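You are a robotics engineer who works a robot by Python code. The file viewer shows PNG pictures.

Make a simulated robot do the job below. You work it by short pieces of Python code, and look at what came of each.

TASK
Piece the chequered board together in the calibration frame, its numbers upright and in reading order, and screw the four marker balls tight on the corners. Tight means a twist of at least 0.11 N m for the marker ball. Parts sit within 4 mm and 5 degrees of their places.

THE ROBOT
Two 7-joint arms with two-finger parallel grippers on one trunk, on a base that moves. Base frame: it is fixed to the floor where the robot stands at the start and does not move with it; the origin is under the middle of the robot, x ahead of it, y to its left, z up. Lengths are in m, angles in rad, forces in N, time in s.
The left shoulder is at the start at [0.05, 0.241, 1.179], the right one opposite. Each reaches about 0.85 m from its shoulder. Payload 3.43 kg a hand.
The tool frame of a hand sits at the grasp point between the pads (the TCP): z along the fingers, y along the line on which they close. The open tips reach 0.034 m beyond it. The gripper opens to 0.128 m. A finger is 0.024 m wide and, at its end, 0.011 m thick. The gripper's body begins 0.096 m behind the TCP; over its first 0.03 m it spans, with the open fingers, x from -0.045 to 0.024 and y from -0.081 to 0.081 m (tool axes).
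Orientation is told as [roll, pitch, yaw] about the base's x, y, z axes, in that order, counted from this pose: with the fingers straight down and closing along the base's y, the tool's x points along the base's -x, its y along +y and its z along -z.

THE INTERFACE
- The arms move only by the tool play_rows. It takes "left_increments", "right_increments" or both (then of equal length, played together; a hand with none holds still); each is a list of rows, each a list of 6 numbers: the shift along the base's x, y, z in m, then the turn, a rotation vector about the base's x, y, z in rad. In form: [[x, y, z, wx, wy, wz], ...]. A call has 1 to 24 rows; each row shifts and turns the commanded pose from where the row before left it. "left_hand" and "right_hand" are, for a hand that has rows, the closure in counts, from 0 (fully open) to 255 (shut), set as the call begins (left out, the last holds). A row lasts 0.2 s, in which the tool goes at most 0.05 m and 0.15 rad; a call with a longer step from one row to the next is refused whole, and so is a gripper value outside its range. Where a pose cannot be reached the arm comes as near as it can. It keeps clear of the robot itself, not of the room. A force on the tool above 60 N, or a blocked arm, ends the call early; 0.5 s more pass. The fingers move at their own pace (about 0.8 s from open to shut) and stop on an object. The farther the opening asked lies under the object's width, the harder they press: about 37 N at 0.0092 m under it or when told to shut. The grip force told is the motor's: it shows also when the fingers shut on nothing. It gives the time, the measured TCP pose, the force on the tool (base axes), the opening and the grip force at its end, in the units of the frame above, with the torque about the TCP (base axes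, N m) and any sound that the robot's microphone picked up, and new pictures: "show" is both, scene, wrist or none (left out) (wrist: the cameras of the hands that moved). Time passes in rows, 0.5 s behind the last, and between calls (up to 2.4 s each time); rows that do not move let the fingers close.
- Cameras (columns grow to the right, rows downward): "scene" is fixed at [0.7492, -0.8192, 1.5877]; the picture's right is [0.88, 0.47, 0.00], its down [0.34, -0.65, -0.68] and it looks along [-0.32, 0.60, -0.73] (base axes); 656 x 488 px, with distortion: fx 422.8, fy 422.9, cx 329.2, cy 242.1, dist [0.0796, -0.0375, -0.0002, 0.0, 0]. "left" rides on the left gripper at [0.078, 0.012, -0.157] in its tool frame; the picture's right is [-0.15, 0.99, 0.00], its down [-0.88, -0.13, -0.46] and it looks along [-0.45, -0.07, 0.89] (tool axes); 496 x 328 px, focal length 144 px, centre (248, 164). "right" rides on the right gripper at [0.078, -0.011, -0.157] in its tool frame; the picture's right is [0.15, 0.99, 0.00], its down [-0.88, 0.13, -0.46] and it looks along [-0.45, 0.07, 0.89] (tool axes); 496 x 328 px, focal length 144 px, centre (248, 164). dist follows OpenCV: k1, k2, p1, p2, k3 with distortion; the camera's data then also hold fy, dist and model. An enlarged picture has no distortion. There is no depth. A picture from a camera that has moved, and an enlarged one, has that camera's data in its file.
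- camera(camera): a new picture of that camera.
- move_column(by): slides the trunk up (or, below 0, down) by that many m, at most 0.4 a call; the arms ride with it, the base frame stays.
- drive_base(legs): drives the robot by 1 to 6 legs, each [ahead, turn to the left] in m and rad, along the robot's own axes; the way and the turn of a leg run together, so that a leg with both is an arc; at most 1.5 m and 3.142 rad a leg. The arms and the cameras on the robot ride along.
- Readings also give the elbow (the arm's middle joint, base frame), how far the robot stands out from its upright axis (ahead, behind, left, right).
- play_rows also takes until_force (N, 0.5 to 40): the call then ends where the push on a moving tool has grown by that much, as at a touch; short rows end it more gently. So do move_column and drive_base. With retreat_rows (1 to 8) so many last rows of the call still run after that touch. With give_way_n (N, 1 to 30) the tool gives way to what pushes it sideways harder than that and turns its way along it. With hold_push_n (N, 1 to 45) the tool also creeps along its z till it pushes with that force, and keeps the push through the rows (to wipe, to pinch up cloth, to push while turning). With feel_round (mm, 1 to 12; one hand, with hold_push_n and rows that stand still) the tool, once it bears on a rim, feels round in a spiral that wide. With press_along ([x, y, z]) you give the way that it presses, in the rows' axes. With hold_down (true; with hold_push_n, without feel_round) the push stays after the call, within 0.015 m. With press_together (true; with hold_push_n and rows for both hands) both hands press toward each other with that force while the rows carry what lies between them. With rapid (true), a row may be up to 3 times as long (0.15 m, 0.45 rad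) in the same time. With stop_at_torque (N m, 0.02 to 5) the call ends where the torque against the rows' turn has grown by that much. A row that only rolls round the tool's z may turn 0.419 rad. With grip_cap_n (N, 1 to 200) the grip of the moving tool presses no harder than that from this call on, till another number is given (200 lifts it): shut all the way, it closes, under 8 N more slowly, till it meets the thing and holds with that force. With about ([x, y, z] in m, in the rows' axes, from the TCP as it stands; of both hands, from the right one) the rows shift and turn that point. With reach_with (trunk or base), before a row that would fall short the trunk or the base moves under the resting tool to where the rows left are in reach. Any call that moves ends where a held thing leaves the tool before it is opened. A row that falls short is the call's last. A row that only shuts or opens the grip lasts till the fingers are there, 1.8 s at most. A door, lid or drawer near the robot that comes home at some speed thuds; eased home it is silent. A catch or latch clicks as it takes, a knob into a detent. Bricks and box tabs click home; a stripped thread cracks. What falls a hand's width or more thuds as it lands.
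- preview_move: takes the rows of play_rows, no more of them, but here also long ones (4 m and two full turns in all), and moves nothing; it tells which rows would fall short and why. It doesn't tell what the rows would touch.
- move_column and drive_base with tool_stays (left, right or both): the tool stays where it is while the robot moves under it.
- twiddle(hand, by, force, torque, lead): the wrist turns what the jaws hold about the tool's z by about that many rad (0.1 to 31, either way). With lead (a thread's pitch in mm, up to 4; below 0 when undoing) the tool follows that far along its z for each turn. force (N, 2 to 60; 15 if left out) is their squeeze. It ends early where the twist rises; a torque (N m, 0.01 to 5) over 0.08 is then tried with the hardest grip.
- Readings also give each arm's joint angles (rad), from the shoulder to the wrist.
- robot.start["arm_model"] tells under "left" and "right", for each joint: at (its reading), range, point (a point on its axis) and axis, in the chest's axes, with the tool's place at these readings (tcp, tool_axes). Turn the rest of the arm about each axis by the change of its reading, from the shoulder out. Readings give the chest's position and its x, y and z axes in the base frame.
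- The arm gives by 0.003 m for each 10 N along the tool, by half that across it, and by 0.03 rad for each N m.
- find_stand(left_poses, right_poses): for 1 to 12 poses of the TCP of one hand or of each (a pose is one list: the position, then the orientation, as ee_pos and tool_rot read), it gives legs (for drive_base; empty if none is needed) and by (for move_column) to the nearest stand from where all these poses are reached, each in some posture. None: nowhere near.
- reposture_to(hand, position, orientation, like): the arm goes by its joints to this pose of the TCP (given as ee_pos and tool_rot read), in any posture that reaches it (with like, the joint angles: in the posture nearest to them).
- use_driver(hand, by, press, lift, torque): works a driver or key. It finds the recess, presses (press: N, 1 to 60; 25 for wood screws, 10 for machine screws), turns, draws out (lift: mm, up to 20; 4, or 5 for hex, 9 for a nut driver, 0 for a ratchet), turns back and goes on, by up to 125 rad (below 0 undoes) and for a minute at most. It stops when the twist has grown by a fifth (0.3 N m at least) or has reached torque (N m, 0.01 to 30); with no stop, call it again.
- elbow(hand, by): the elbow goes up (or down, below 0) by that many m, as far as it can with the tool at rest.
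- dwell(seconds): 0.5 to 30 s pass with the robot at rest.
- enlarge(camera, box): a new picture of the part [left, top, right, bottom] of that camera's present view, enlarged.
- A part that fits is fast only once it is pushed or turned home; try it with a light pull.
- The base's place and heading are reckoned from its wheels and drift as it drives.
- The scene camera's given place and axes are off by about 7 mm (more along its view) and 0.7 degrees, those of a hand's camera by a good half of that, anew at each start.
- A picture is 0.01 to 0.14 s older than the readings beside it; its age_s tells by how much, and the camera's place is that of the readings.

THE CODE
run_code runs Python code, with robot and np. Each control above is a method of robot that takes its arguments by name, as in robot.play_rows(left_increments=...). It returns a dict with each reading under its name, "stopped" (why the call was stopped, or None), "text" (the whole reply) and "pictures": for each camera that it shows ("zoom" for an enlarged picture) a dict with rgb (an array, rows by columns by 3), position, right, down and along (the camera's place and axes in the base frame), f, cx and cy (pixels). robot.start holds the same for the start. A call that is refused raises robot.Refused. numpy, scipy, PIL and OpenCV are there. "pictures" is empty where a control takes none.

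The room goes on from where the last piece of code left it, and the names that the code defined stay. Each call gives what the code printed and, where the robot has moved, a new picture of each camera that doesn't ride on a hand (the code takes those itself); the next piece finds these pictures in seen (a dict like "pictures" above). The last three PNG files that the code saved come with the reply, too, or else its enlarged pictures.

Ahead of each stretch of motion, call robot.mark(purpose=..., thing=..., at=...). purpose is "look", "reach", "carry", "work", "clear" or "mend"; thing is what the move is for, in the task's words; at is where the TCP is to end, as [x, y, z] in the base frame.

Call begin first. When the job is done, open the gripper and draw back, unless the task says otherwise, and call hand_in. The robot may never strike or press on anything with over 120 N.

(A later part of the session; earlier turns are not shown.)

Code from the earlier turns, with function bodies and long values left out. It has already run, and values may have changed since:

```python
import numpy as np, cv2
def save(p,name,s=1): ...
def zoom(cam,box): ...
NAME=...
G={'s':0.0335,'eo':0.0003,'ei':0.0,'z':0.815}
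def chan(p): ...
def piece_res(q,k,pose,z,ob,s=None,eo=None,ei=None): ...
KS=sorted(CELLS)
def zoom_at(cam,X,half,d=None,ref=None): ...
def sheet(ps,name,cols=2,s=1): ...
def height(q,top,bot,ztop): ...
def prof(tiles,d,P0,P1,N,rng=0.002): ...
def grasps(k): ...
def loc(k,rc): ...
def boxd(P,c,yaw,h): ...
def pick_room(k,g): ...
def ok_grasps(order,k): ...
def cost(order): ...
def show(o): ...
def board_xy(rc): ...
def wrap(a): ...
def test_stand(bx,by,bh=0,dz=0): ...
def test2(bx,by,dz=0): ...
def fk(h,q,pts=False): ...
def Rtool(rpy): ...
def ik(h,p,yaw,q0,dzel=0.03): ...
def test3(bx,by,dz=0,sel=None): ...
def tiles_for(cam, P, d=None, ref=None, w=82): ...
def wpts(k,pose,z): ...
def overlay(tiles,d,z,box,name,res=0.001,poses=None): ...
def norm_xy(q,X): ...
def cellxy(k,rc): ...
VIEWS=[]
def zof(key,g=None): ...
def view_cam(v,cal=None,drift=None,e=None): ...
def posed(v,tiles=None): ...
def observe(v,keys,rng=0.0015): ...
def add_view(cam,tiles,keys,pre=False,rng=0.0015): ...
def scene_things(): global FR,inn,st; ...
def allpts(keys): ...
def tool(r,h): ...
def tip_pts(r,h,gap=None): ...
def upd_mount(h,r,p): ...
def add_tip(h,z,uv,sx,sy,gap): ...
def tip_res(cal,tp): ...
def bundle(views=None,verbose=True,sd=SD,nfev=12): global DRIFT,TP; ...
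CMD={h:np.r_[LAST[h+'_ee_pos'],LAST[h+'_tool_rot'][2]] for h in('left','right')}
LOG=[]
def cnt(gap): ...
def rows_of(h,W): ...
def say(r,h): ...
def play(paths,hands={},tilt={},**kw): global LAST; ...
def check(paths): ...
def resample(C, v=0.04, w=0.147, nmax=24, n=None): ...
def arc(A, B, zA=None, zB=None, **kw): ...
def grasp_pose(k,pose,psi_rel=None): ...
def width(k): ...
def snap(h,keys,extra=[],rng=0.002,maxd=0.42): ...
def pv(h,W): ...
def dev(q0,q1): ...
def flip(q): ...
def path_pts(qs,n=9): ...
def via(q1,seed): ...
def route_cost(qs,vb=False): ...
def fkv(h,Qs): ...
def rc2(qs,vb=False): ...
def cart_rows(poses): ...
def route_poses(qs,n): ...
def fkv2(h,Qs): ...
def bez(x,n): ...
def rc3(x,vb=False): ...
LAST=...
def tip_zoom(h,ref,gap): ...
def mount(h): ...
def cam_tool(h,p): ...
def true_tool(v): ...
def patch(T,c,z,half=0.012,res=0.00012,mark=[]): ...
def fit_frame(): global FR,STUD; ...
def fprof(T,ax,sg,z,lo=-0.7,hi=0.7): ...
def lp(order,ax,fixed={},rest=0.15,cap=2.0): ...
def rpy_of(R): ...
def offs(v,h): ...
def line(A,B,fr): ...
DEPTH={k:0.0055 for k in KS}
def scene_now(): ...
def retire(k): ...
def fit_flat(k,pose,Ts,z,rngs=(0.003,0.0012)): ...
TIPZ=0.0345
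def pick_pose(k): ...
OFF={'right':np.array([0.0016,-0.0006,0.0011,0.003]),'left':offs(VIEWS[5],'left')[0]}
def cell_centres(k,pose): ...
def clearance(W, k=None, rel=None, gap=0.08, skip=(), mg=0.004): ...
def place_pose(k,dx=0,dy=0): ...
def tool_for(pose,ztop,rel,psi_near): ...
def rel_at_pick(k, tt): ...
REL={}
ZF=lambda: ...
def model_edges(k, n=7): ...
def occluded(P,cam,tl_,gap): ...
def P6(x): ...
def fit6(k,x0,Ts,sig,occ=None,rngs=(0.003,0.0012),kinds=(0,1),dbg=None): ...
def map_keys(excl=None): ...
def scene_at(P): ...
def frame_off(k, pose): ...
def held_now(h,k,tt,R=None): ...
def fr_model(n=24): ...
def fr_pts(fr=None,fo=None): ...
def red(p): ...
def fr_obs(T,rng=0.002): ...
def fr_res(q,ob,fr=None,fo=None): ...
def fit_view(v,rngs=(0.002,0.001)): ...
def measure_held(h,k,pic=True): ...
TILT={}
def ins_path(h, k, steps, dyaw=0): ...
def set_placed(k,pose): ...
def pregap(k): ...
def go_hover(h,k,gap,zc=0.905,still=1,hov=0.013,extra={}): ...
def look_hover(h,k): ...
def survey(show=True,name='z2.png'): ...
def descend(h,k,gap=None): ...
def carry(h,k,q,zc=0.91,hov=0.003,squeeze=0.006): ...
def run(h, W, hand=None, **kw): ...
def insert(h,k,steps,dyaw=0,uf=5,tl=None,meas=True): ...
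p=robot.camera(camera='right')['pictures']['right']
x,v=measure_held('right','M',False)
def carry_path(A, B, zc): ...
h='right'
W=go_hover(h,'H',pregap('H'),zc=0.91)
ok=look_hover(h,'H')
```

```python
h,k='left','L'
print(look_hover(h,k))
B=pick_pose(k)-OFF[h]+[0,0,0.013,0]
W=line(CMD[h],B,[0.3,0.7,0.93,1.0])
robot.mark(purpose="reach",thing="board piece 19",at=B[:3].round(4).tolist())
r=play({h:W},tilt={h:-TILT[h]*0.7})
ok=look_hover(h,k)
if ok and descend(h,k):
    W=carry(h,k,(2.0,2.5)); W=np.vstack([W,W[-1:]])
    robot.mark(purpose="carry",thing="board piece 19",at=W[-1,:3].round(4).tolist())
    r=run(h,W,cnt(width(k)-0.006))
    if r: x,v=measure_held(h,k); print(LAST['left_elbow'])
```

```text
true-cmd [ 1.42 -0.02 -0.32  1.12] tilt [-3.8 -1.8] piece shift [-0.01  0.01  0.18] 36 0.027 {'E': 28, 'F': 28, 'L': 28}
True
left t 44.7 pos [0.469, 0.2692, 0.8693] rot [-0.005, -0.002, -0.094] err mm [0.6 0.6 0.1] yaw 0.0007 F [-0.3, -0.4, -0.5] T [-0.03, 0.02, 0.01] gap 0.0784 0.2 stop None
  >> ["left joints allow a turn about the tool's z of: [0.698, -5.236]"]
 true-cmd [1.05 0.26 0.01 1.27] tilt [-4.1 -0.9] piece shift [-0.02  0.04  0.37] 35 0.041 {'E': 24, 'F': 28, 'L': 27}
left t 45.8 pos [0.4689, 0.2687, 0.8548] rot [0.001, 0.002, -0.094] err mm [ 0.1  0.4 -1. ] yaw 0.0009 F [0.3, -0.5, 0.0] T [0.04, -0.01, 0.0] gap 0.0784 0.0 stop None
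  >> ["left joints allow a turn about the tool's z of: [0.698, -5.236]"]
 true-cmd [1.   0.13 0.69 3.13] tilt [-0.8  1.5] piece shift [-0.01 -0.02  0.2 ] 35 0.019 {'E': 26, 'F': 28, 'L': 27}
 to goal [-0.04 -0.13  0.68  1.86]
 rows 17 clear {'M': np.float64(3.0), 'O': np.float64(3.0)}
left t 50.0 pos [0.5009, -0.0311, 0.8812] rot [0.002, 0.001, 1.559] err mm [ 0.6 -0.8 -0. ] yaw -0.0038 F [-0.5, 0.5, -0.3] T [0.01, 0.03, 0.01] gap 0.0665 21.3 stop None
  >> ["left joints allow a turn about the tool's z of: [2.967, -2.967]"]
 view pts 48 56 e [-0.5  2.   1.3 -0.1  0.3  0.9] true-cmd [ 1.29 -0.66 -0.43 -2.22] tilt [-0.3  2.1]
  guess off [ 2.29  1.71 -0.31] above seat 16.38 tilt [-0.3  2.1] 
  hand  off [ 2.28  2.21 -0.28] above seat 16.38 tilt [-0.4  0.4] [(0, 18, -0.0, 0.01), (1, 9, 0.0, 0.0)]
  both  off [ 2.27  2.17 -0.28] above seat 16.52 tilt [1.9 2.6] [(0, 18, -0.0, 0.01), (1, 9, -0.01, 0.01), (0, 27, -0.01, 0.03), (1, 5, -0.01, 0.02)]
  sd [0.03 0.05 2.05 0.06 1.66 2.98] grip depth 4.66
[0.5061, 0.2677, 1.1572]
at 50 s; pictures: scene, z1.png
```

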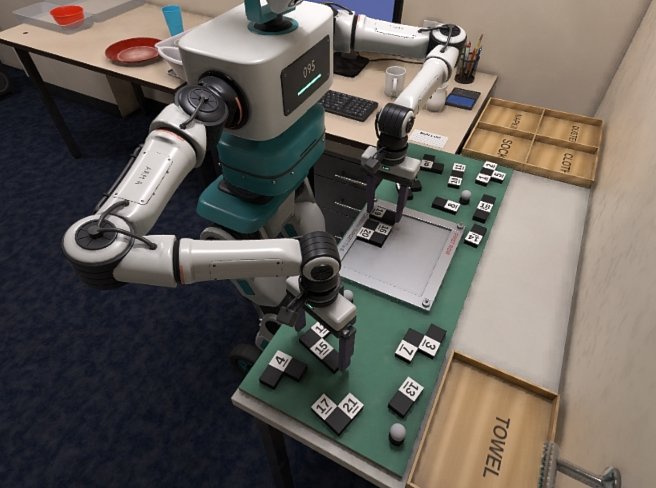

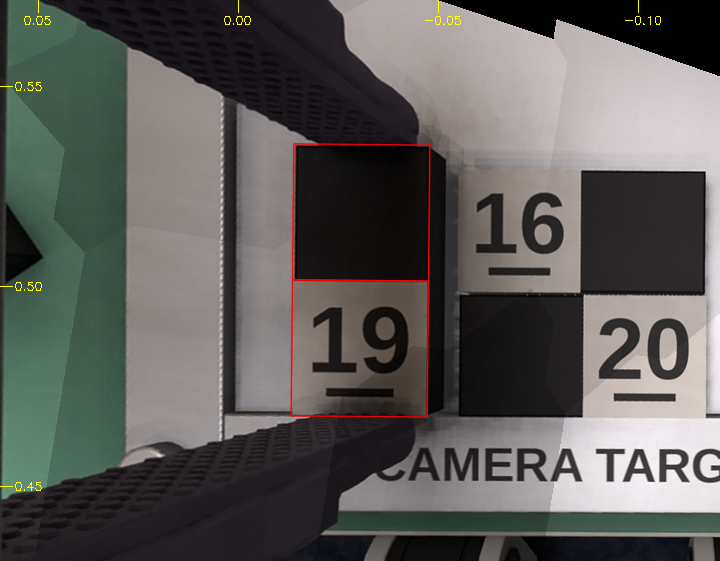

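```python
x,v=insert('left','L',[(2.1,2.1,11),(1.9,1.9,6),(1.2,1.2,2.5),(0.1,-0.2,1.1),(-0.2,-0.7,0.7),(-0.2,-0.7,0.0)])
r=robot.dwell(seconds=0.5); LAST=r; say(r,'left'); x,v=measure_held('left','L')
```

```text
left t 51.5 pos [0.4976, -0.0326, 0.8648] rot [0.002, 0.0, 1.567] err mm [-0.2  0.6  0.1] yaw -0.0007 F [-0.2, 0.2, -1.0] T [0.0, 0.04, 0.02] gap 0.0665 21.0 stop None
  >> ["left joints allow a turn about the tool's z of: [2.967, -3.142]"]
 view pts 56 56 e [-2.3  1.6 -0.4  0.5 -0.5 -0.3] true-cmd [0.88 0.38 0.28 0.96] tilt [-1.5  2.5]
  guess off [-0.61  0.34  0.18] above seat 0.71 tilt [-1.5  2.5] 
  hand  off [-0.61  0.31  0.18] above seat 0.68 tilt [-1.6  0.8] [(0, 18, -0.0, 0.02), (1, 9, -0.0, 0.02)]
  both  off [-0.6   0.4   0.24] above seat 0.52 tilt [-0.9  2.7] [(0, 18, 0.0, 0.02), (1, 9, 0.01, 0.01), (0, 25, 0.0, 0.03), (1, 6, -0.02, 0.02)]
  sd [0.03 0.05 2.05 0.06 1.71 2.78] grip depth 4.47
left t 52.0 pos [0.4976, -0.0326, 0.8647] rot [0.002, 0.0, 1.567] err mm [-0.2  0.6 -0. ] yaw -0.0007 F [0.0, -0.1, -0.5] T [0.01, 0.03, 0.01] gap 0.0665 21.3 stop None
 view pts 56 56 e [-2.3  1.6 -0.5  0.5 -0.6 -0.3] true-cmd [0.89 0.38 0.15 0.8 ] tilt [-1.4  2.7]
  guess off [-0.6   0.39  0.23] above seat 0.39 tilt [-1.4  2.7] 
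  hand  off [-0.6   0.37  0.17] above seat 0.43 tilt [-0.6  0.6] [(0, 18, -0.0, 0.02), (1, 9, -0.0, 0.01)]
  both  off [-0.6   0.39  0.19] above seat 0.37 tilt [0.3 1.8] [(0, 18, -0.0, 0.02), (1, 9, 0.0, 0.01), (0, 26, 0.0, 0.03), (1, 6, -0.07, 0.08)]
  sd [0.03 0.05 2.08 0.06 1.7  2.94] grip depth 4.45
at 52 s; pictures: scene, z1.png
```

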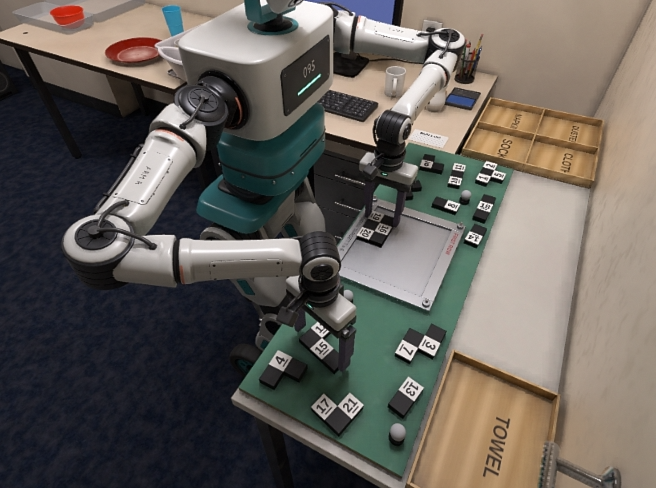

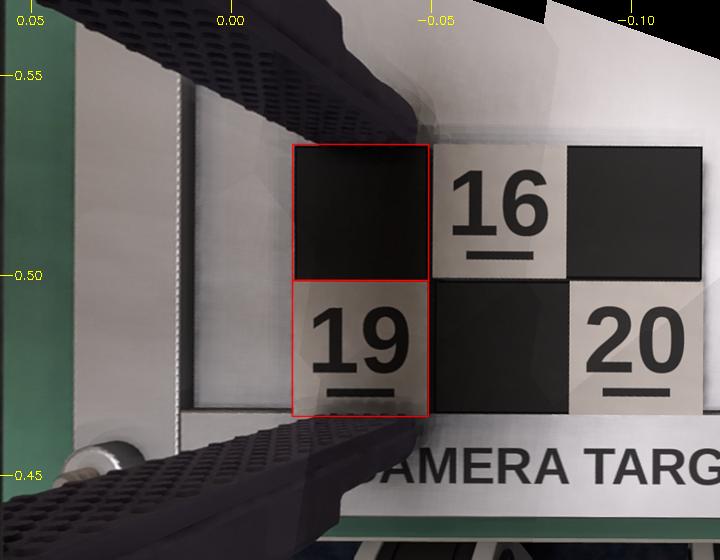

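```python
VIEWS.pop(); r=play({'left':[CMD['left'],CMD['left']]}); x,v=measure_held('left','L',False); save(v['ref'],'z1.png',1)
for r,c in LOG[-4:]:
    hh=list(c)[0]; print(r['time_s'],((np.array(r[hh+'_ee_pos'])-c[hh][:3])*1000).round(1),r[hh+'_tool_rot'][:2],r[hh+'_joint angles'],r['chest position'],r['chest axes'][2])
```

```text
left t 52.5 pos [0.4976, -0.0326, 0.8648] rot [0.002, 0.0, 1.567] err mm [-0.2  0.6  0.1] yaw -0.0007 F [-0.1, 0.3, -1.2] T [0.02, 0.04, 0.0] gap 0.0665 21.0 stop None
  >> ["left joints allow a turn about the tool's z of: [2.967, -3.142]"]
 view pts 56 56 e [-2.2  1.6 -0.5  0.5 -0.6 -0.4] true-cmd [0.88 0.35 0.18 0.65] tilt [-1.4  2.6]
  guess off [-0.6   0.36  0.18] above seat 0.40 tilt [-1.4  2.6] 
  hand  off [-0.6   0.34  0.15] above seat 0.45 tilt [-0.5  0.4] [(0, 18, 0.0, 0.01), (1, 9, -0.0, 0.02)]
  both  off [-0.61  0.36  0.17] above seat 0.40 tilt [0.4 1.7] [(0, 18, 0.0, 0.02), (1, 9, 0.0, 0.01), (0, 26, -0.0, 0.03), (1, 6, -0.08, 0.08)]
  sd [0.03 0.05 2.08 0.06 1.7  2.94] grip depth 4.45
45.8 [ 0.1  0.4 -1. ] [0.001, 0.002] [1.518, 1.4, -1.864, 2.299, -1.812, 1.323, -2.307] [0.1612, -0.057, 1.1807] [-0.0002, 0.0001, 1.0]
50.0 [ 0.6 -0.8 -0. ] [0.002, 0.001] [1.504, 0.323, -1.719, 1.977, -1.695, 1.44, 0.08] [0.1611, -0.0557, 1.1815] [0.0, 0.0, 1.0]
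51.5 [-0.2  0.6  0.1] [0.002, 0.0] [1.477, 0.314, -1.744, 1.969, -1.733, 1.419, 0.099] [0.1611, -0.0558, 1.1815] [0.0, 0.0, 1.0]
52.5 [-0.2  0.6  0.1] [0.002, 0.0] [1.477, 0.314, -1.744, 1.969, -1.733, 1.421, 0.098] [0.1611, -0.0558, 1.1815] [0.0, 0.0, 1.0]
at 53 s; pictures: scene, z1.png
```

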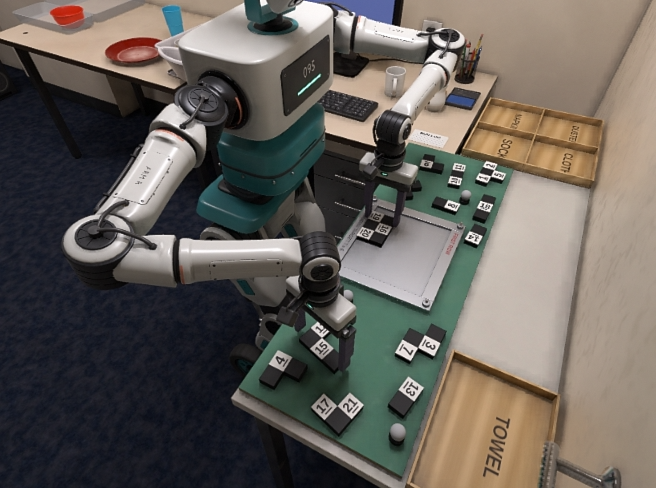

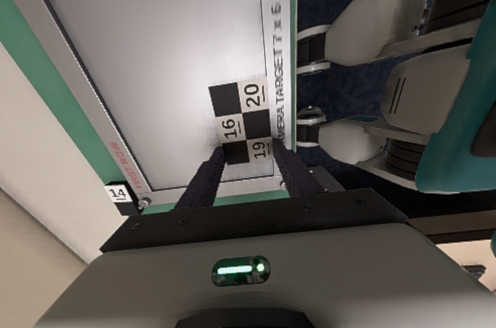

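```python
def play(paths,hands={},tilt={},**kw):
    global LAST
    n=max(len(W) for W in paths.values()); a={}
    for h,W in paths.items():
        W=np.array(W,float); W=np.vstack([W]+[W[-1:]]*(n-len(W))); rows=rows_of(h,W)
        if h in tilt:
            wt=np.array([np.linalg.norm(row[:3]) for row in rows])
            if h in hands and len(rows)>8: wt[:3]=0
            for row,w_ in zip(rows,wt/wt.sum()): row[3]+=float(tilt[h][0]*w_); row[4]+=float(tilt[h][1]*w_)
        a[h+'_increments']=rows
        if h in hands: a[h+'_hand']=hands[h]
    r=robot.play_rows(**a,**kw); LAST=r; LOG.append((r,{h:np.array(W[-1]) for h,W in paths.items()}))
    for h,W in paths.items(): CMD[h]=np.array(W[-1],float); say(r,h)
    known=('time_s','left_','right_','trunk travel','robot x','stands out','chest ','left joints allow','right joints allow')
    ex=[l for l in r['text'].split('\n') if not l.startswith(known)]
    if ex: print('  >>',ex)
    return r
robot.mark(purpose="carry",thing="board piece 19",at=(CMD['left'][:3]+[0,-0.0013,0]).round(4).tolist())
VIEWS.pop(); r=play({'left':[CMD['left']+[0,-0.0013,0,0]]}); x,v=measure_held('left','L')
```

```text
left t 52.9 pos [0.4983, -0.0354, 0.8639] rot [0.0, 0.0, 1.567] err mm [ 0.5 -0.9 -0.8] yaw -0.0007 F [0.6, 0.5, -0.2] T [0.04, -0.01, -0.03] gap 0.0665 21.6 stop None
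 view pts 56 56 e [-0.9  0.9  1.2  0.9  0.9  1.5] true-cmd [0.74 0.68 0.09 0.15] tilt [-1.2  0.6]
  guess off [-0.75 -0.61  0.15] above seat 0.31 tilt [-1.2  0.6] 
  hand  off [-0.68 -0.67  0.12] above seat 0.37 tilt [-0.1 -1.7] [(0, 18, -0.0, 0.02), (1, 9, 0.0, 0.02)]
  both  off [-0.64 -0.67  0.18] above seat 0.47 tilt [-0.9  1.6] [(0, 18, -0.0, 0.02), (1, 9, -0.0, 0.02), (0, 25, 0.03, 0.04), (1, 6, -0.02, 0.05)]
  sd [0.03 0.05 2.1  0.07 1.76 2.95] grip depth 4.61
at 53 s; pictures: scene, z1.png
```

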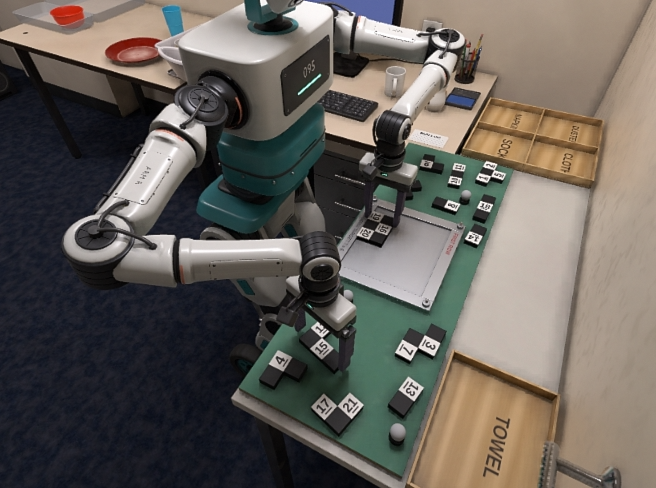

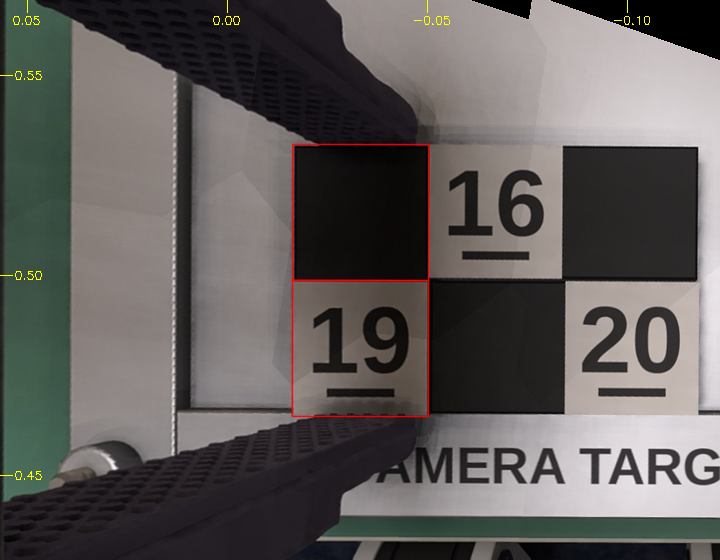

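```python
set_placed('L',x); h='left'
B=np.array([0.615,0.27,0.92,pick_pose('D')[3]])
W=np.vstack([CMD[h],resample(carry_path(CMD[h],B,0.93))]); print(clearance(W[2:]+OFF[h],gap=0.078))
robot.mark(purpose="clear",thing="board piece 19",at=B[:3].round(4).tolist())
r=run(h,W,cnt(pregap('L')))
survey()
h,k='right','H'
if look_hover(h,k) and descend(h,k):
    W=carry(h,k,(2.5,1.2))
    robot.mark(purpose="carry",thing="board piece 12-15",at=W[-1,:3].round(4).tolist())
    r=run(h,W,cnt(width(k)-0.007))
    if r: x,v=measure_held(h,k); print(LAST['right_elbow'])
```

```text
{}
left t 56.8 pos [0.6144, 0.2689, 0.9187] rot [0.006, 0.0, 3.105] err mm [-0.6 -1.1 -1.3] yaw 0.0017 F [0.9, -0.3, -0.4] T [-0.04, 0.03, -0.01] gap 0.0774 0.1 stop None
 placed {'O': [-0.18, -0.76, 0.07, 36], 'M': [-0.14, -0.68, 0.16, 36], 'L': [-0.64, -1.33, -0.0, 36]} frame [0.05, -0.24]
 true-cmd [ 1.58 -0.66  2.8   6.27] tilt [4.3 4.8] piece shift [ 0.03 -0.01 -0.63] 72 0.027 {'C': 28, 'H': 56, 'I': 28, 'N': 56}
right t 57.8 pos [0.5325, -0.4336, 0.8577] rot [0.0, 0.005, 1.263] err mm [ 1.  -0.4  4.6] yaw 0.0026 F [-0.2, -0.1, 0.6] T [-0.01, 0.01, 0.01] gap 0.1121 0.0 stop None
 true-cmd [ 0.92 -0.52  3.6   1.92] tilt [-3.7  1.5] piece shift [ 0.04 -0.02 -0.67] 72 0.017 {'C': 28, 'H': 56, 'I': 28, 'N': 56}
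 to goal [-0.66  0.14  0.8  -4.35]
 rows 29 clear {'M': np.float64(3.0), 'L': np.float64(3.0)}
right t 59.9 pos [0.5312, -0.4039, 0.9036] rot [0.0, 0.0, 1.504] err mm [ 0.6 -1.5  3.1] yaw 0.0003 F [0.3, 1.2, -0.7] T [-0.02, 0.0, 0.01] gap 0.1006 23.4 stop None
right t 65.1 pos [0.5157, 0.002, 0.8823] rot [0.005, 0.002, -1.578] err mm [-2.3 -1.   3.8] yaw -0.0004 F [0.0, 0.1, -0.3] T [0.02, -0.01, 0.02] gap 0.1006 23.4 stop None
 view pts 164 18 e [ 1.4 -2.3 -4.2  0.2  0.3  0.8] true-cmd [-0.4  -0.5   3.28 -3.05] tilt [ 4.  -7.4]
  guess off [ 1.13  1.17 -0.28] above seat 17.18 tilt [ 4.  -7.4] 
  hand  off [ 1.11  1.09 -0.13] above seat 17.41 tilt [ 1.  -8.9] [(0, 66, 0.01, 0.02), (1, 8, -0.09, 0.09)]
  both  off [ 1.01  1.33 -0.1 ] above seat 17.89 tilt [-0.7 -8.3] [(0, 66, -0.04, 0.07), (1, 8, -0.13, 0.13), (0, 72, -0.03, 0.04), (1, 15, -0.09, 0.09)]
  sd [0.02 0.02 0.52 0.02 0.78 0.78] grip depth 5.11
[0.5154, -0.2967, 1.1183]
at 65 s; pictures: scene, z2.png, z1.png
```

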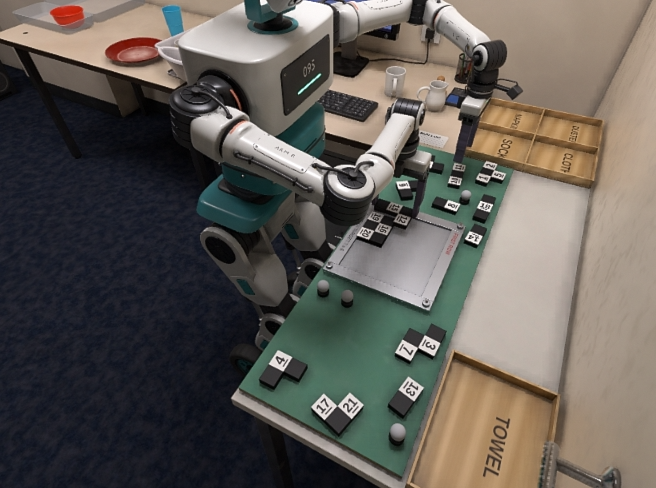

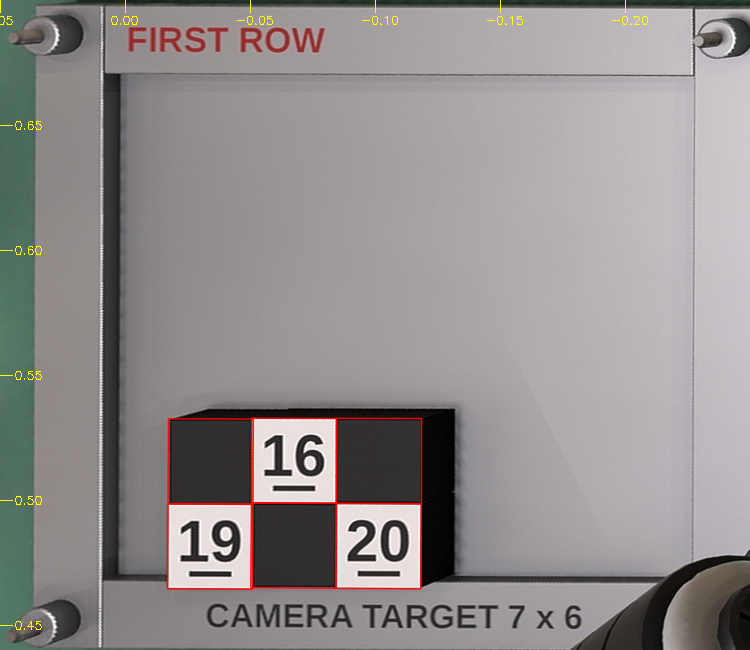

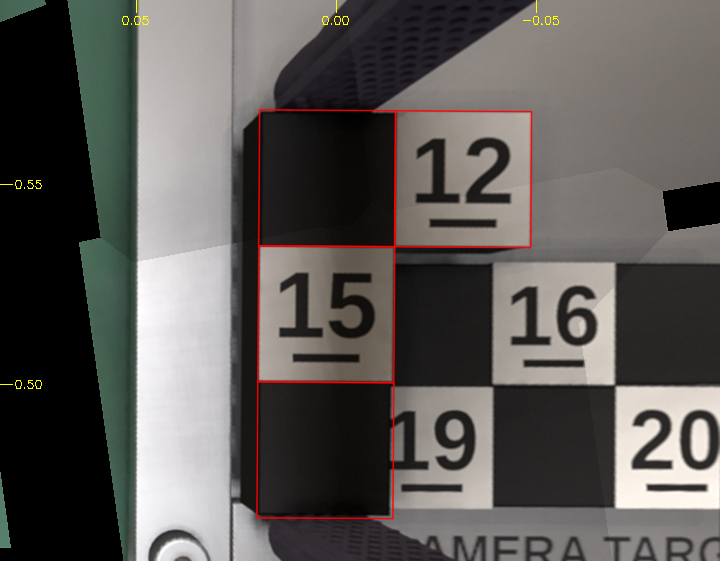

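```python
x,v=insert('right','H',[(1.2,0.0,15.5),(1.2,-0.6,11.5),(1.2,-0.7,7),(1.0,-0.7,3),(0.0,-0.5,1.2),(-0.6,-0.3,0.7),(-0.6,-0.3,0.0)],tl=-x[4:]*0.6)
```

```text
right t 66.9 pos [0.5162, 0.0005, 0.8637] rot [0.001, 0.0, -1.578] err mm [-0.2 -0.9  3.1] yaw -0.0022 F [-0.4, -1.0, 2.1] T [0.03, -0.07, 0.02] gap 0.1006 23.8 stop None
 view pts 160 17 e [-0.4 -0.9  0.7  0.1  0.5 -0.8] true-cmd [ 0.54 -0.24  3.68 -2.96] tilt [0.7 0.1]
  guess off [ 0.34 -0.03  0.  ] above seat 0.40 tilt [0.7 0.1] 
  hand  off [ 0.21 -0.29 -0.01] above seat -0.03 tilt [-3.6  4.6] [(0, 71, -0.0, 0.02)]
  both  off [ 0.13 -0.22  0.09] above seat 0.22 tilt [-5.9  0.5] [(0, 71, -0.04, 0.06), (0, 72, -0.03, 0.04), (1, 16, -0.08, 0.08)]
  sd [0.02 0.02 0.59 0.02 0.78 0.86] grip depth 4.93
at 67 s; pictures: scene, z1.png
```

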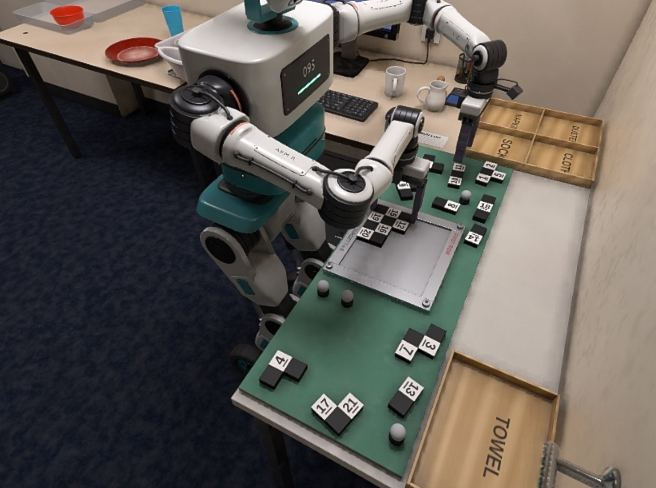

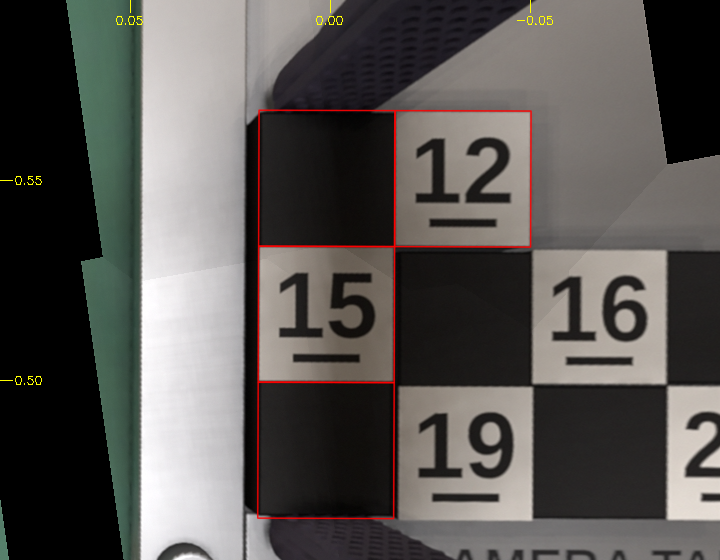

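```python
def leave(h,k,nxt=None,B=None,gap=None,zc=0.91,rel_open=0.008):
    # open, rise and go on to just above the next piece (or to B)
    if nxt: B=pick_pose(nxt)-OFF[h]+[0,0,0.013,0]; gap=pregap(nxt)
    g0=width(k)+rel_open
    if gap is None or 0<=gap-g0<0.006: g0=gap=max(g0,gap or 0)
    W=np.vstack([CMD[h],resample(carry_path(CMD[h],B,zc),nmax=60)]); print(' rows',len(W),'clear',clearance(W[2:]+OFF[h],gap=gap),clearance(W[2:8]+OFF[h],gap=g0))
    if not check({h:W[np.unique(np.linspace(0,len(W)-1,min(24,len(W))).round().astype(int))]}): return None
    tl={h:-TILT[h]*0.5}
    if gap==g0 and len(W)<=24:
        robot.mark(purpose="reach" if nxt else "clear",thing="board piece "+NAME[nxt or k],at=B[:3].round(4).tolist())
        return play({h:W},{h:cnt(gap)},tilt=tl)
    cut=max(3,len(W)-24)
    robot.mark(purpose="clear",thing="board piece "+NAME[k],at=W[cut-1,:3].round(4).tolist())
    r=play({h:W[:cut]},{h:cnt(g0)})
    if r['stopped']: return r
    robot.mark(purpose="reach" if nxt else "clear",thing="board piece "+NAME[nxt or k],at=B[:3].round(4).tolist())
    return play({h:W[cut:]},{h:cnt(gap)},tilt=tl)
def approach(h,k,zB=0.915):
    B=pick_pose(k)-OFF[h]+[0,0,0.013,0]; W=arc(CMD[h],B,zA=max(CMD[h][2],zB),zB=zB+0.02); print(' rows',len(W),clearance(W+OFF[h],gap=pregap(k)))
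    robot.mark(purpose="reach",thing="board piece "+NAME[k],at=B[:3].round(4).tolist())
    if check({h:W}): return play({h:W},{h:cnt(pregap(k))},tilt={h:-TILT[h]*0.5})
set_placed('H',x); r=leave('right','H','N'); survey(); print(look_hover('right','N'))
r=approach('left','D',0.93); print(look_hover('left','D')); save(zoom('left',[190,100,310,180]),'z1.png',2)
```

```text
rows 28 clear {} {}
right t 68.6 pos [0.5231, -0.0426, 0.9057] rot [-0.005, 0.002, -1.842] err mm [-0.4 -1.5  3.1] yaw 0.0022 F [-0.5, 0.2, 0.3] T [0.0, 0.01, 0.01] gap 0.1096 0.0 stop None
right t 73.7 pos [0.6058, -0.5389, 0.8688] rot [-0.006, -0.004, 1.302] err mm [-0.8 -0.2  3.6] yaw 0.002 F [-0.9, -0.4, 0.0] T [-0.01, -0.01, -0.02] gap 0.0778 0.1 stop None
 placed {'O': [-0.19, -0.76, 0.07, 36], 'M': [-0.14, -0.68, 0.17, 36], 'L': [-0.65, -1.28, 0.05, 36], 'H': [0.18, -0.28, 0.13, 72]} frame [0.03, -0.23]
 true-cmd [-0.56 -0.26  3.42  1.14] tilt [ 1.3 -4.7] piece shift [ 0.02 -0.02  0.55] 72 0.013 {'C': 28, 'N': 56}
True
 rows 7 {}
left t 75.5 pos [0.6095, 0.1067, 0.8686] rot [0.001, -0.003, 3.102] err mm [-0.7 -1.6 -0.2] yaw -0.0011 F [0.0, 0.1, 0.4] T [0.02, 0.02, 0.0] gap 0.0436 0.1 stop None
 true-cmd [-0.21 -1.35 -0.85 -1.03] tilt [-2.   1.6] piece shift [-0.05  0.11 -1.2 ] 36 0.055 {'A': 84, 'D': 28, 'F': 18, 'G': 56, 'H': 44, 'J': 28, 'K': 28, 'M': 19, 'O': 14}
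True
at 76 s; pictures: scene, z2.png, z1.png
```

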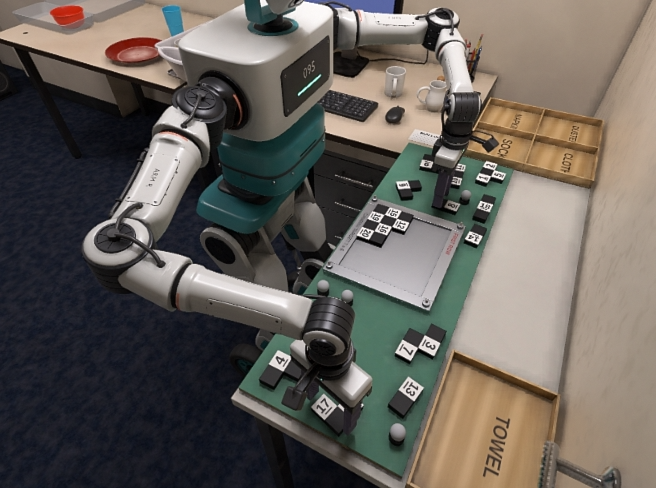

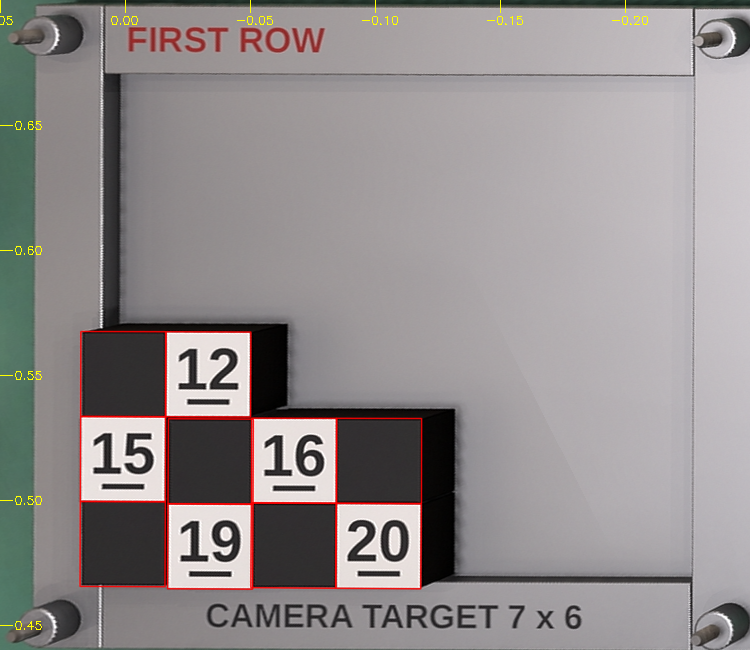

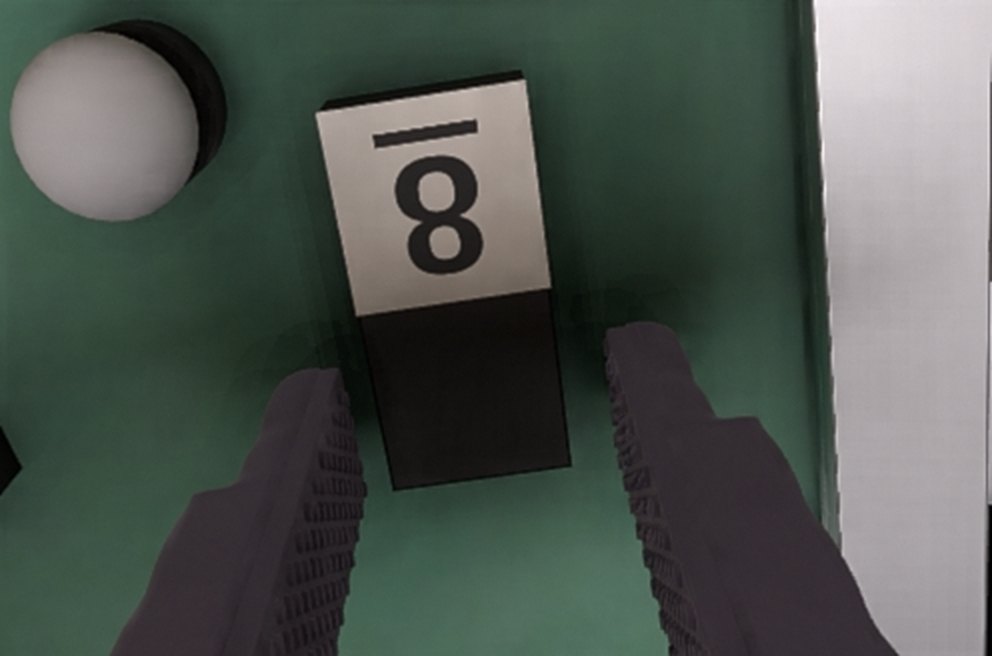

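```python
def fetch(h,k,q,zc=0.91,sq=0.006):
    if not(look_hover(h,k) and descend(h,k)): print('NOT GRIPPED'); return None
    W=carry(h,k,q,zc)
    robot.mark(purpose="carry",thing="board piece "+NAME[k],at=W[-1,:3].round(4).tolist())
    r=run(h,W,cnt(width(k)-sq))
    if r is None or r['stopped'] or abs(r[h+'_finger_gap']-width(k))>0.003: print('CARRY FAULT'); return None
    x,v=measure_held(h,k); return x
def corner_steps(q,p,zend=0.0):
    q=np.array(q,float); p=np.array(p,float)
    return [(*q,12),(*q,6.5),(*(q*0.7+p*0.3),2.6),(*(q*0.2+p*0.8),1.2),(*p,0.8),(*p,zend)]
def good_hover(k,x,q,tol=1.5):
    o=frame_off(k,x[:3]); return abs(o[0]-q[0])<tol+1 and abs(o[1]-q[1])<tol+1 and abs(o[2])<1 and np.abs(x[4:]).max()<0.025 and x[3]-ZF()>0.0148
h,k='left','D'; q=(2.5,-2.2)
x=fetch(h,k,q)
if x is not None and good_hover(k,x,q): x,v=insert(h,k,corner_steps(q,(-1.6,0.4)),tl=-x[4:]*0.6)
```

```text
true-cmd [-0.21 -1.35 -0.85 -1.03] tilt [-2.   1.5] piece shift [-0.05  0.11 -0.96] 36 0.056 {'A': 84, 'D': 28, 'F': 18, 'G': 56, 'H': 44, 'J': 28, 'K': 28, 'M': 19, 'O': 14}
left t 76.5 pos [0.6108, 0.109, 0.8584] rot [0.003, -0.003, 3.102] err mm [-0.4 -1.3  1.7] yaw -0.0023 F [0.4, -0.5, -0.2] T [-0.01, 0.02, 0.01] gap 0.0436 0.1 stop None
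 true-cmd [ 0.7  -0.75  0.29 -2.01] tilt [-3.4  0.4] piece shift [-0.07  0.11 -1.68] 36 0.06 {'A': 84, 'D': 28, 'F': 12, 'G': 56, 'H': 39, 'J': 27, 'K': 28, 'M': 16, 'O': 14}
 to goal [ 0.91  0.6   1.14 -0.98]
 rows 26 clear {'H': np.float64(3.0)}
left t 78.1 pos [0.6105, 0.1051, 0.897] rot [-0.003, -0.001, 2.991] err mm [-1.  -1.1  1.2] yaw 0.0002 F [0.3, -0.1, -0.6] T [0.01, 0.0, 0.01] gap 0.0326 21.9 stop None
left t 82.9 pos [0.6196, -0.0006, 0.882] rot [-0.003, 0.002, 0.001] err mm [ 0.3  0.1 -0.1] yaw 0.0039 F [0.6, -0.5, -0.2] T [-0.01, 0.01, -0.01] gap 0.0326 22.0 stop None
 view pts 394 50 e [-1.6  2.1 -0.1  0.6  0.8  1. ] true-cmd [ 1.05 -0.28  0.36  2.67] tilt [-2.8  3.5]
  guess off [ 2.84 -1.8   0.27] above seat 17.58 tilt [-2.8  3.5] 
  hand  off [ 2.9  -1.99  0.13] above seat 17.49 tilt [-4.5  0.6] [(0, 21, -0.01, 0.01), (1, 9, 0.01, 0.01)]
  both  off [ 2.86 -1.7   0.21] above seat 17.72 tilt [-0.4  2.7] [(0, 21, -0.03, 0.03), (1, 9, -0.01, 0.02), (0, 25, -0.0, 0.04), (1, 1, -0.03, 0.03)]
  sd [0.03 0.1  1.98 0.09 1.73 1.88] grip depth 4.20
left t 84.3 pos [0.6143, -0.0001, 0.8645] rot [-0.003, 0.001, -0.01] err mm [-0.6 -1.5  0.1] yaw -0.0034 F [1.0, -1.2, 2.9] T [-0.02, 0.12, 0.06] gap 0.0326 22.1 stop None
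 view pts 363 45 e [ 1.8  0.4  0.8 -0.1  1.2 -0.2] true-cmd [ 1.61 -0.34  0.45 -0.85] tilt [-2.3  1.8]
  guess off [-1.03  0.39 -0.2 ] above seat 0.09 tilt [-2.3  1.8] 
  hand  off [-1.03  0.1  -0.22] above seat 0.12 tilt [-2.1 -2.3] [(0, 25, -0.01, 0.01), (1, 9, 0.01, 0.02)]
  both  off [-1.06  0.15 -0.15] above seat 0.25 tilt [-4.6 -2.1] [(0, 23, -0.03, 0.03), (1, 9, -0.01, 0.01), (0, 25, -0.02, 0.03), (1, 1, 0.04, 0.04)]
  sd [0.03 0.05 1.92 0.05 1.68 1.78] grip depth 4.36
at 84 s; pictures: scene, z1.png
```

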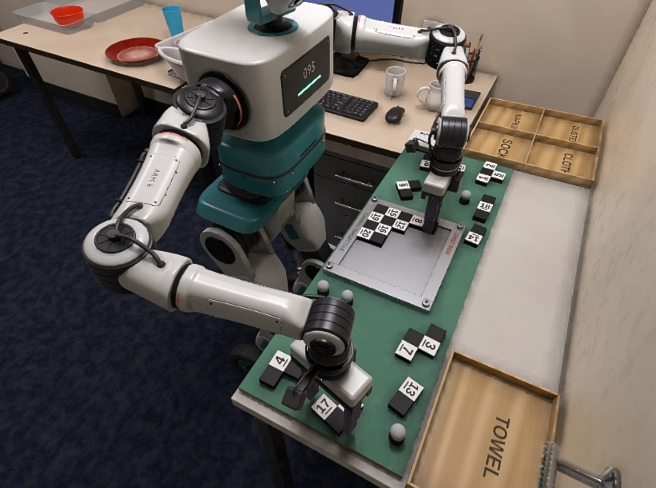

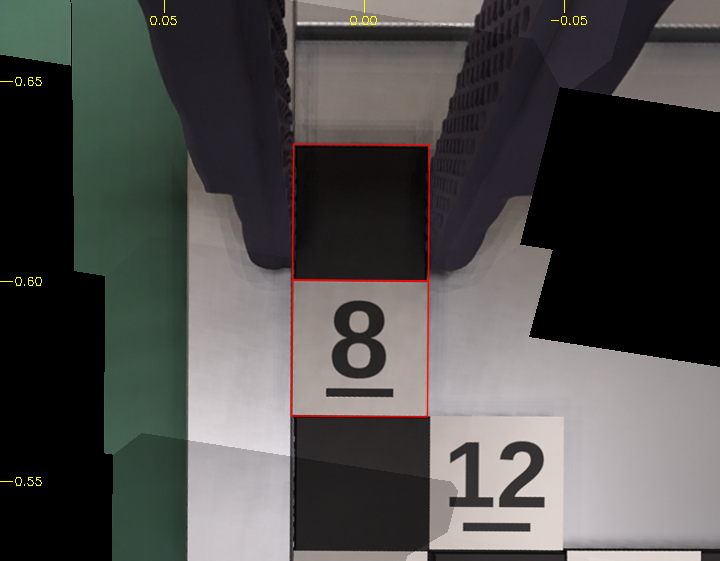

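```python
set_placed('D',x); r=leave('left','D','F'); survey()
h,k='left','F'; q=(2.0,-2.2)
x=fetch(h,k,q)
```

```text
rows 12 clear {} {}
left t 85.8 pos [0.6063, 0.0254, 0.9062] rot [-0.005, -0.001, -0.001] err mm [ 0.2 -1.2  1.9] yaw -0.0057 F [-0.1, -0.2, 0.1] T [0.0, 0.03, -0.01] gap 0.0414 0.0 stop None
left t 88.0 pos [0.5203, 0.2761, 0.8664] rot [0.002, 0.001, 0.118] err mm [ 0.5 -0.5 -2.4] yaw 0.0019 F [-0.5, -0.4, 0.2] T [0.0, 0.01, -0.03] gap 0.0774 0.1 stop None
 placed {'O': [-0.05, -0.85, 0.06, 36], 'M': [-0.02, -0.71, 0.07, 36], 'L': [-0.49, -1.31, 0.1, 36], 'H': [-0.6, -0.18, -0.01, 72], 'D': [-1.14, 0.4, -0.1, 36]} frame [-0.08, -0.24]
 true-cmd [ 0.69 -0.3  -0.55  0.86] tilt [2.1 0.9] piece shift [-0.   -0.04  0.29] 36 0.042 {'E': 28, 'F': 28, 'G': 29}
left t 89.0 pos [0.521, 0.2759, 0.8571] rot [0.002, -0.001, 0.118] err mm [ 0.3 -0.7  0.3] yaw 0.0036 F [-0.1, 0.0, 0.4] T [0.0, 0.0, 0.0] gap 0.0774 0.0 stop None
 true-cmd [ 1.76 -0.52  0.99  2.76] tilt [2.9 0.9] piece shift [ 0.01 -0.03 -0.98] 36 0.041 {'E': 28, 'F': 28, 'G': 21}
 to goal [ 1.07 -0.22  1.54  1.91]
NOT GRIPPED
at 89 s; pictures: scene, z2.png
```

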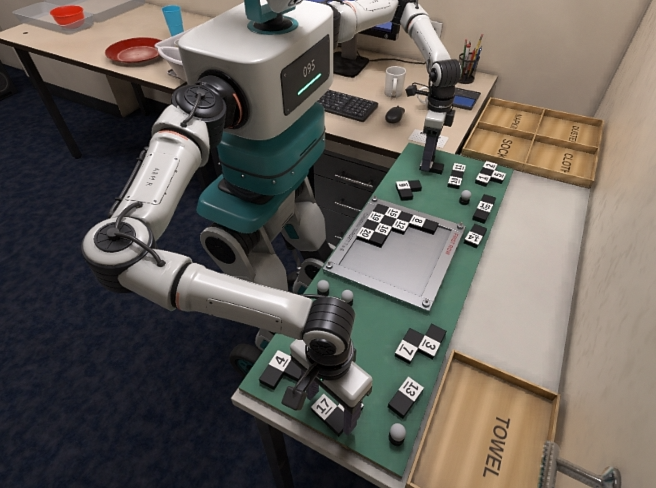

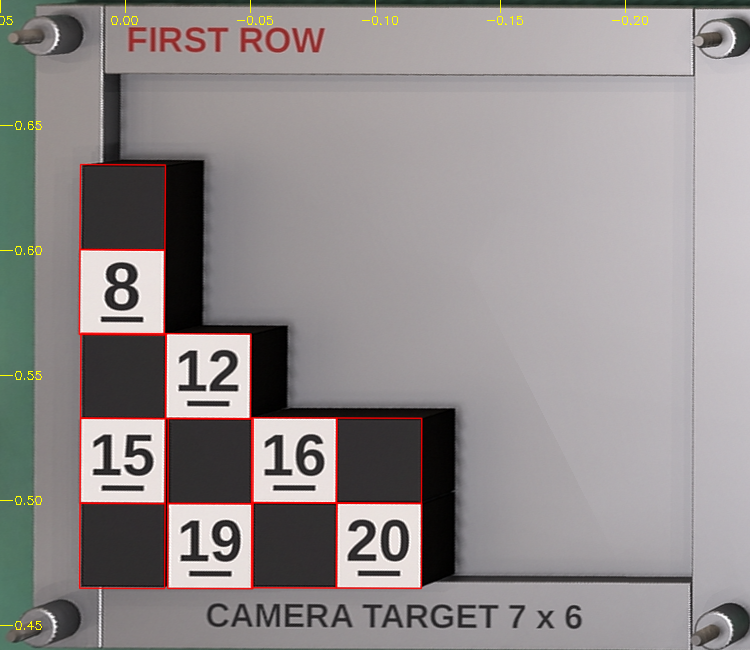

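```python
ZS={'left':0.0008,'right':0.00355}
def descend(h,k,gap=None):
    o=OFF[h].copy(); o[2]=0.25*o[2]+0.75*ZS[h]; B=pick_pose(k)-o
    W=np.array([np.r_[B[:2],(CMD[h][2]*0.6+B[2]*0.4),B[3]],B+[0,0,0.003,0],B])
    robot.mark(purpose="reach",thing="board piece "+NAME[k],at=B[:3].round(4).tolist())
    r=play({h:W},{} if gap is None else {h:cnt(gap)},tilt={h:-TILT[h]*0.5},until_force=5)
    ok=look_hover(h,k); err=CMD[h]+OFF[h]-pick_pose(k); print(' to goal',(err*1000).round(2)); ZS[h]=0.5*ZS[h]+0.5*OFF[h][2]
    return ok and not r['stopped'] and np.abs(err[:2]).max()<0.002 and abs(err[2])<0.0012
def lift_carry(h,k,q,zc=0.91,sq=0.006):
    W=carry(h,k,q,zc)
    robot.mark(purpose="carry",thing="board piece "+NAME[k],at=W[-1,:3].round(4).tolist())
    r=run(h,W,cnt(width(k)-sq))
    if r is None or r['stopped'] or abs(r[h+'_finger_gap']-width(k))>0.003: print('CARRY FAULT'); return None
    return measure_held(h,k)[0]
def fetch(h,k,q,zc=0.91,sq=0.006):
    if not(look_hover(h,k) and descend(h,k)): print('NOT GRIPPED'); return None
    return lift_carry(h,k,q,zc,sq)
B=CMD[h]+[0,0,-0.0016,0]; robot.mark(purpose="reach",thing="board piece 9",at=B[:3].round(4).tolist())
r=play({h:[B]}); look_hover(h,k); print((CMD[h]+OFF[h]-pick_pose(k))*1000)
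x=lift_carry(h,k,q)
```

```text
left t 89.4 pos [0.5214, 0.2777, 0.8553] rot [0.002, -0.001, 0.118] err mm [0.7 1.1 0.1] yaw 0.0036 F [-0.5, -0.6, -1.1] T [0.02, 0.04, -0.03] gap 0.0774 0.1 stop None
 true-cmd [ 1.91 -0.31 -0.02  2.34] tilt [0.6 1.2] piece shift [-0.03  0.01 -0.5 ] 36 0.067 {'E': 28, 'F': 28, 'G': 14}
[ 1.22221402 -0.00801575 -1.06941807  1.48444956]
 rows 16 clear {'D': np.float64(3.0), 'H': np.float64(3.0), 'L': np.float64(3.0), 'M': np.float64(3.0)}
left t 93.5 pos [0.5671, -0.0691, 0.8815] rot [0.0, -0.001, 1.562] err mm [-0.1 -1.4  0.9] yaw -0.0016 F [1.4, -0.3, -0.1] T [0.02, 0.0, 0.02] gap 0.0666 19.0 stop None
 view pts 105 45 e [0.1 1.8 1.7 0.  0.6 0.9] true-cmd [ 0.64 -0.64  1.03 -0.01] tilt [-0.3  1.1]
  guess off [ 0.76 -2.55 -0.13] above seat 18.54 tilt [-0.3  1.1] 
  hand  off [ 0.78 -2.29 -0.16] above seat 18.30 tilt [-2.4 -3.6] [(0, 27, 0.01, 0.02), (1, 19, -0.02, 0.03)]
  both  off [ 0.77 -2.33 -0.18] above seat 18.41 tilt [-3.4 -3.7] [(0, 27, 0.0, 0.02), (1, 19, -0.03, 0.03), (0, 26, -0.0, 0.02), (1, 15, -0.0, 0.02)]
  sd [0.03 0.04 1.26 0.06 0.92 1.97] grip depth 5.73
at 94 s; pictures: scene, z1.png
```

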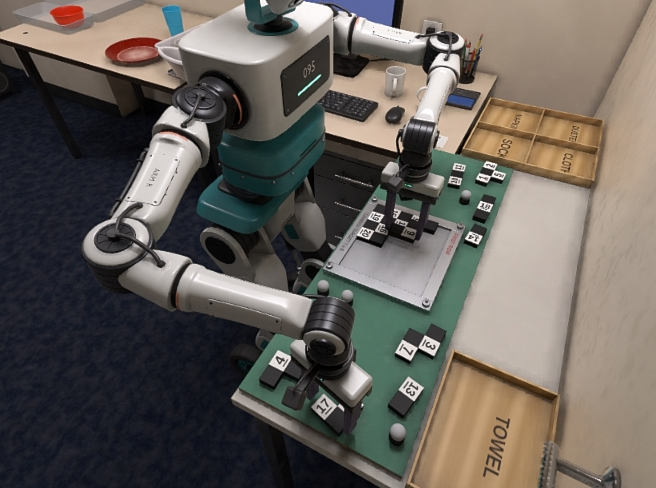

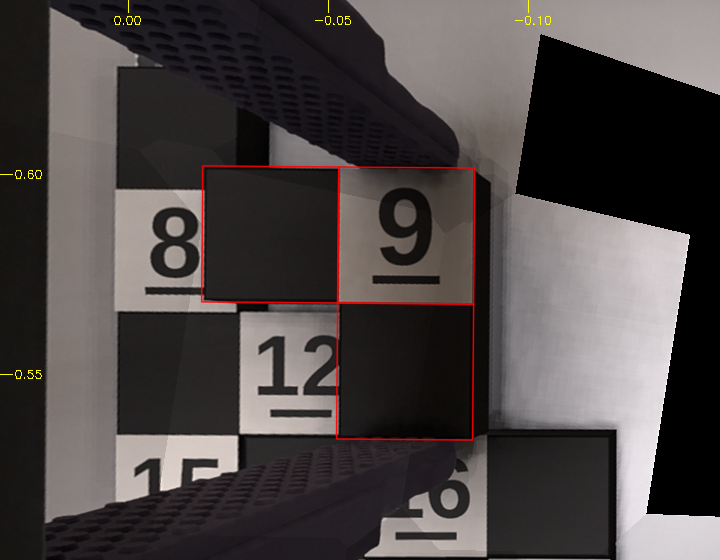

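```python
def drop_steps(q,p,dep):
    q=np.array(q,float); p=np.array(p,float); z=dep+1.0
    return [(*q,15),(*q,11.5),(*(q*0.7+p*0.3),z+1.8),(*(q*0.2+p*0.8),z+0.7),(*p,z+0.2),(*p,z)]
def gdepth(k): return (REL[k][3]+TIPZ)*1000
x,v=insert(h,k,drop_steps((1.2,-2.2),(-1.5,0.9),gdepth(k)),tl=-x[4:]*0.6)
```

```text
left t 95.1 pos [0.5653, -0.0652, 0.8703] rot [0.0, 0.002, 1.568] err mm [ 0.3 -0.7  1.4] yaw 0.0013 F [0.4, -0.4, 0.7] T [-0.03, -0.02, -0.01] gap 0.0666 19.4 stop None
 view pts 115 46 e [-0.8 -1.4  1.3 -0.3  1.5  0.3] true-cmd [ 0.93 -0.87  0.3   2.83] tilt [-1.2 -0.7]
  guess off [-1.24  0.69  0.16] above seat 6.01 tilt [-1.2 -0.7] 
  hand  off [-1.14  0.69  0.17] above seat 5.96 tilt [-5.  -2.2] [(0, 27, 0.02, 0.03), (1, 24, -0.01, 0.02)]
  both  off [-1.17  0.61  0.18] above seat 6.13 tilt [-4.4 -3.4] [(0, 27, -0.0, 0.02), (1, 24, -0.03, 0.04), (0, 26, 0.03, 0.04), (1, 18, 0.0, 0.03)]
  sd [0.03 0.04 1.08 0.06 0.92 1.82] grip depth 5.86
at 95 s; pictures: scene, z1.png
```

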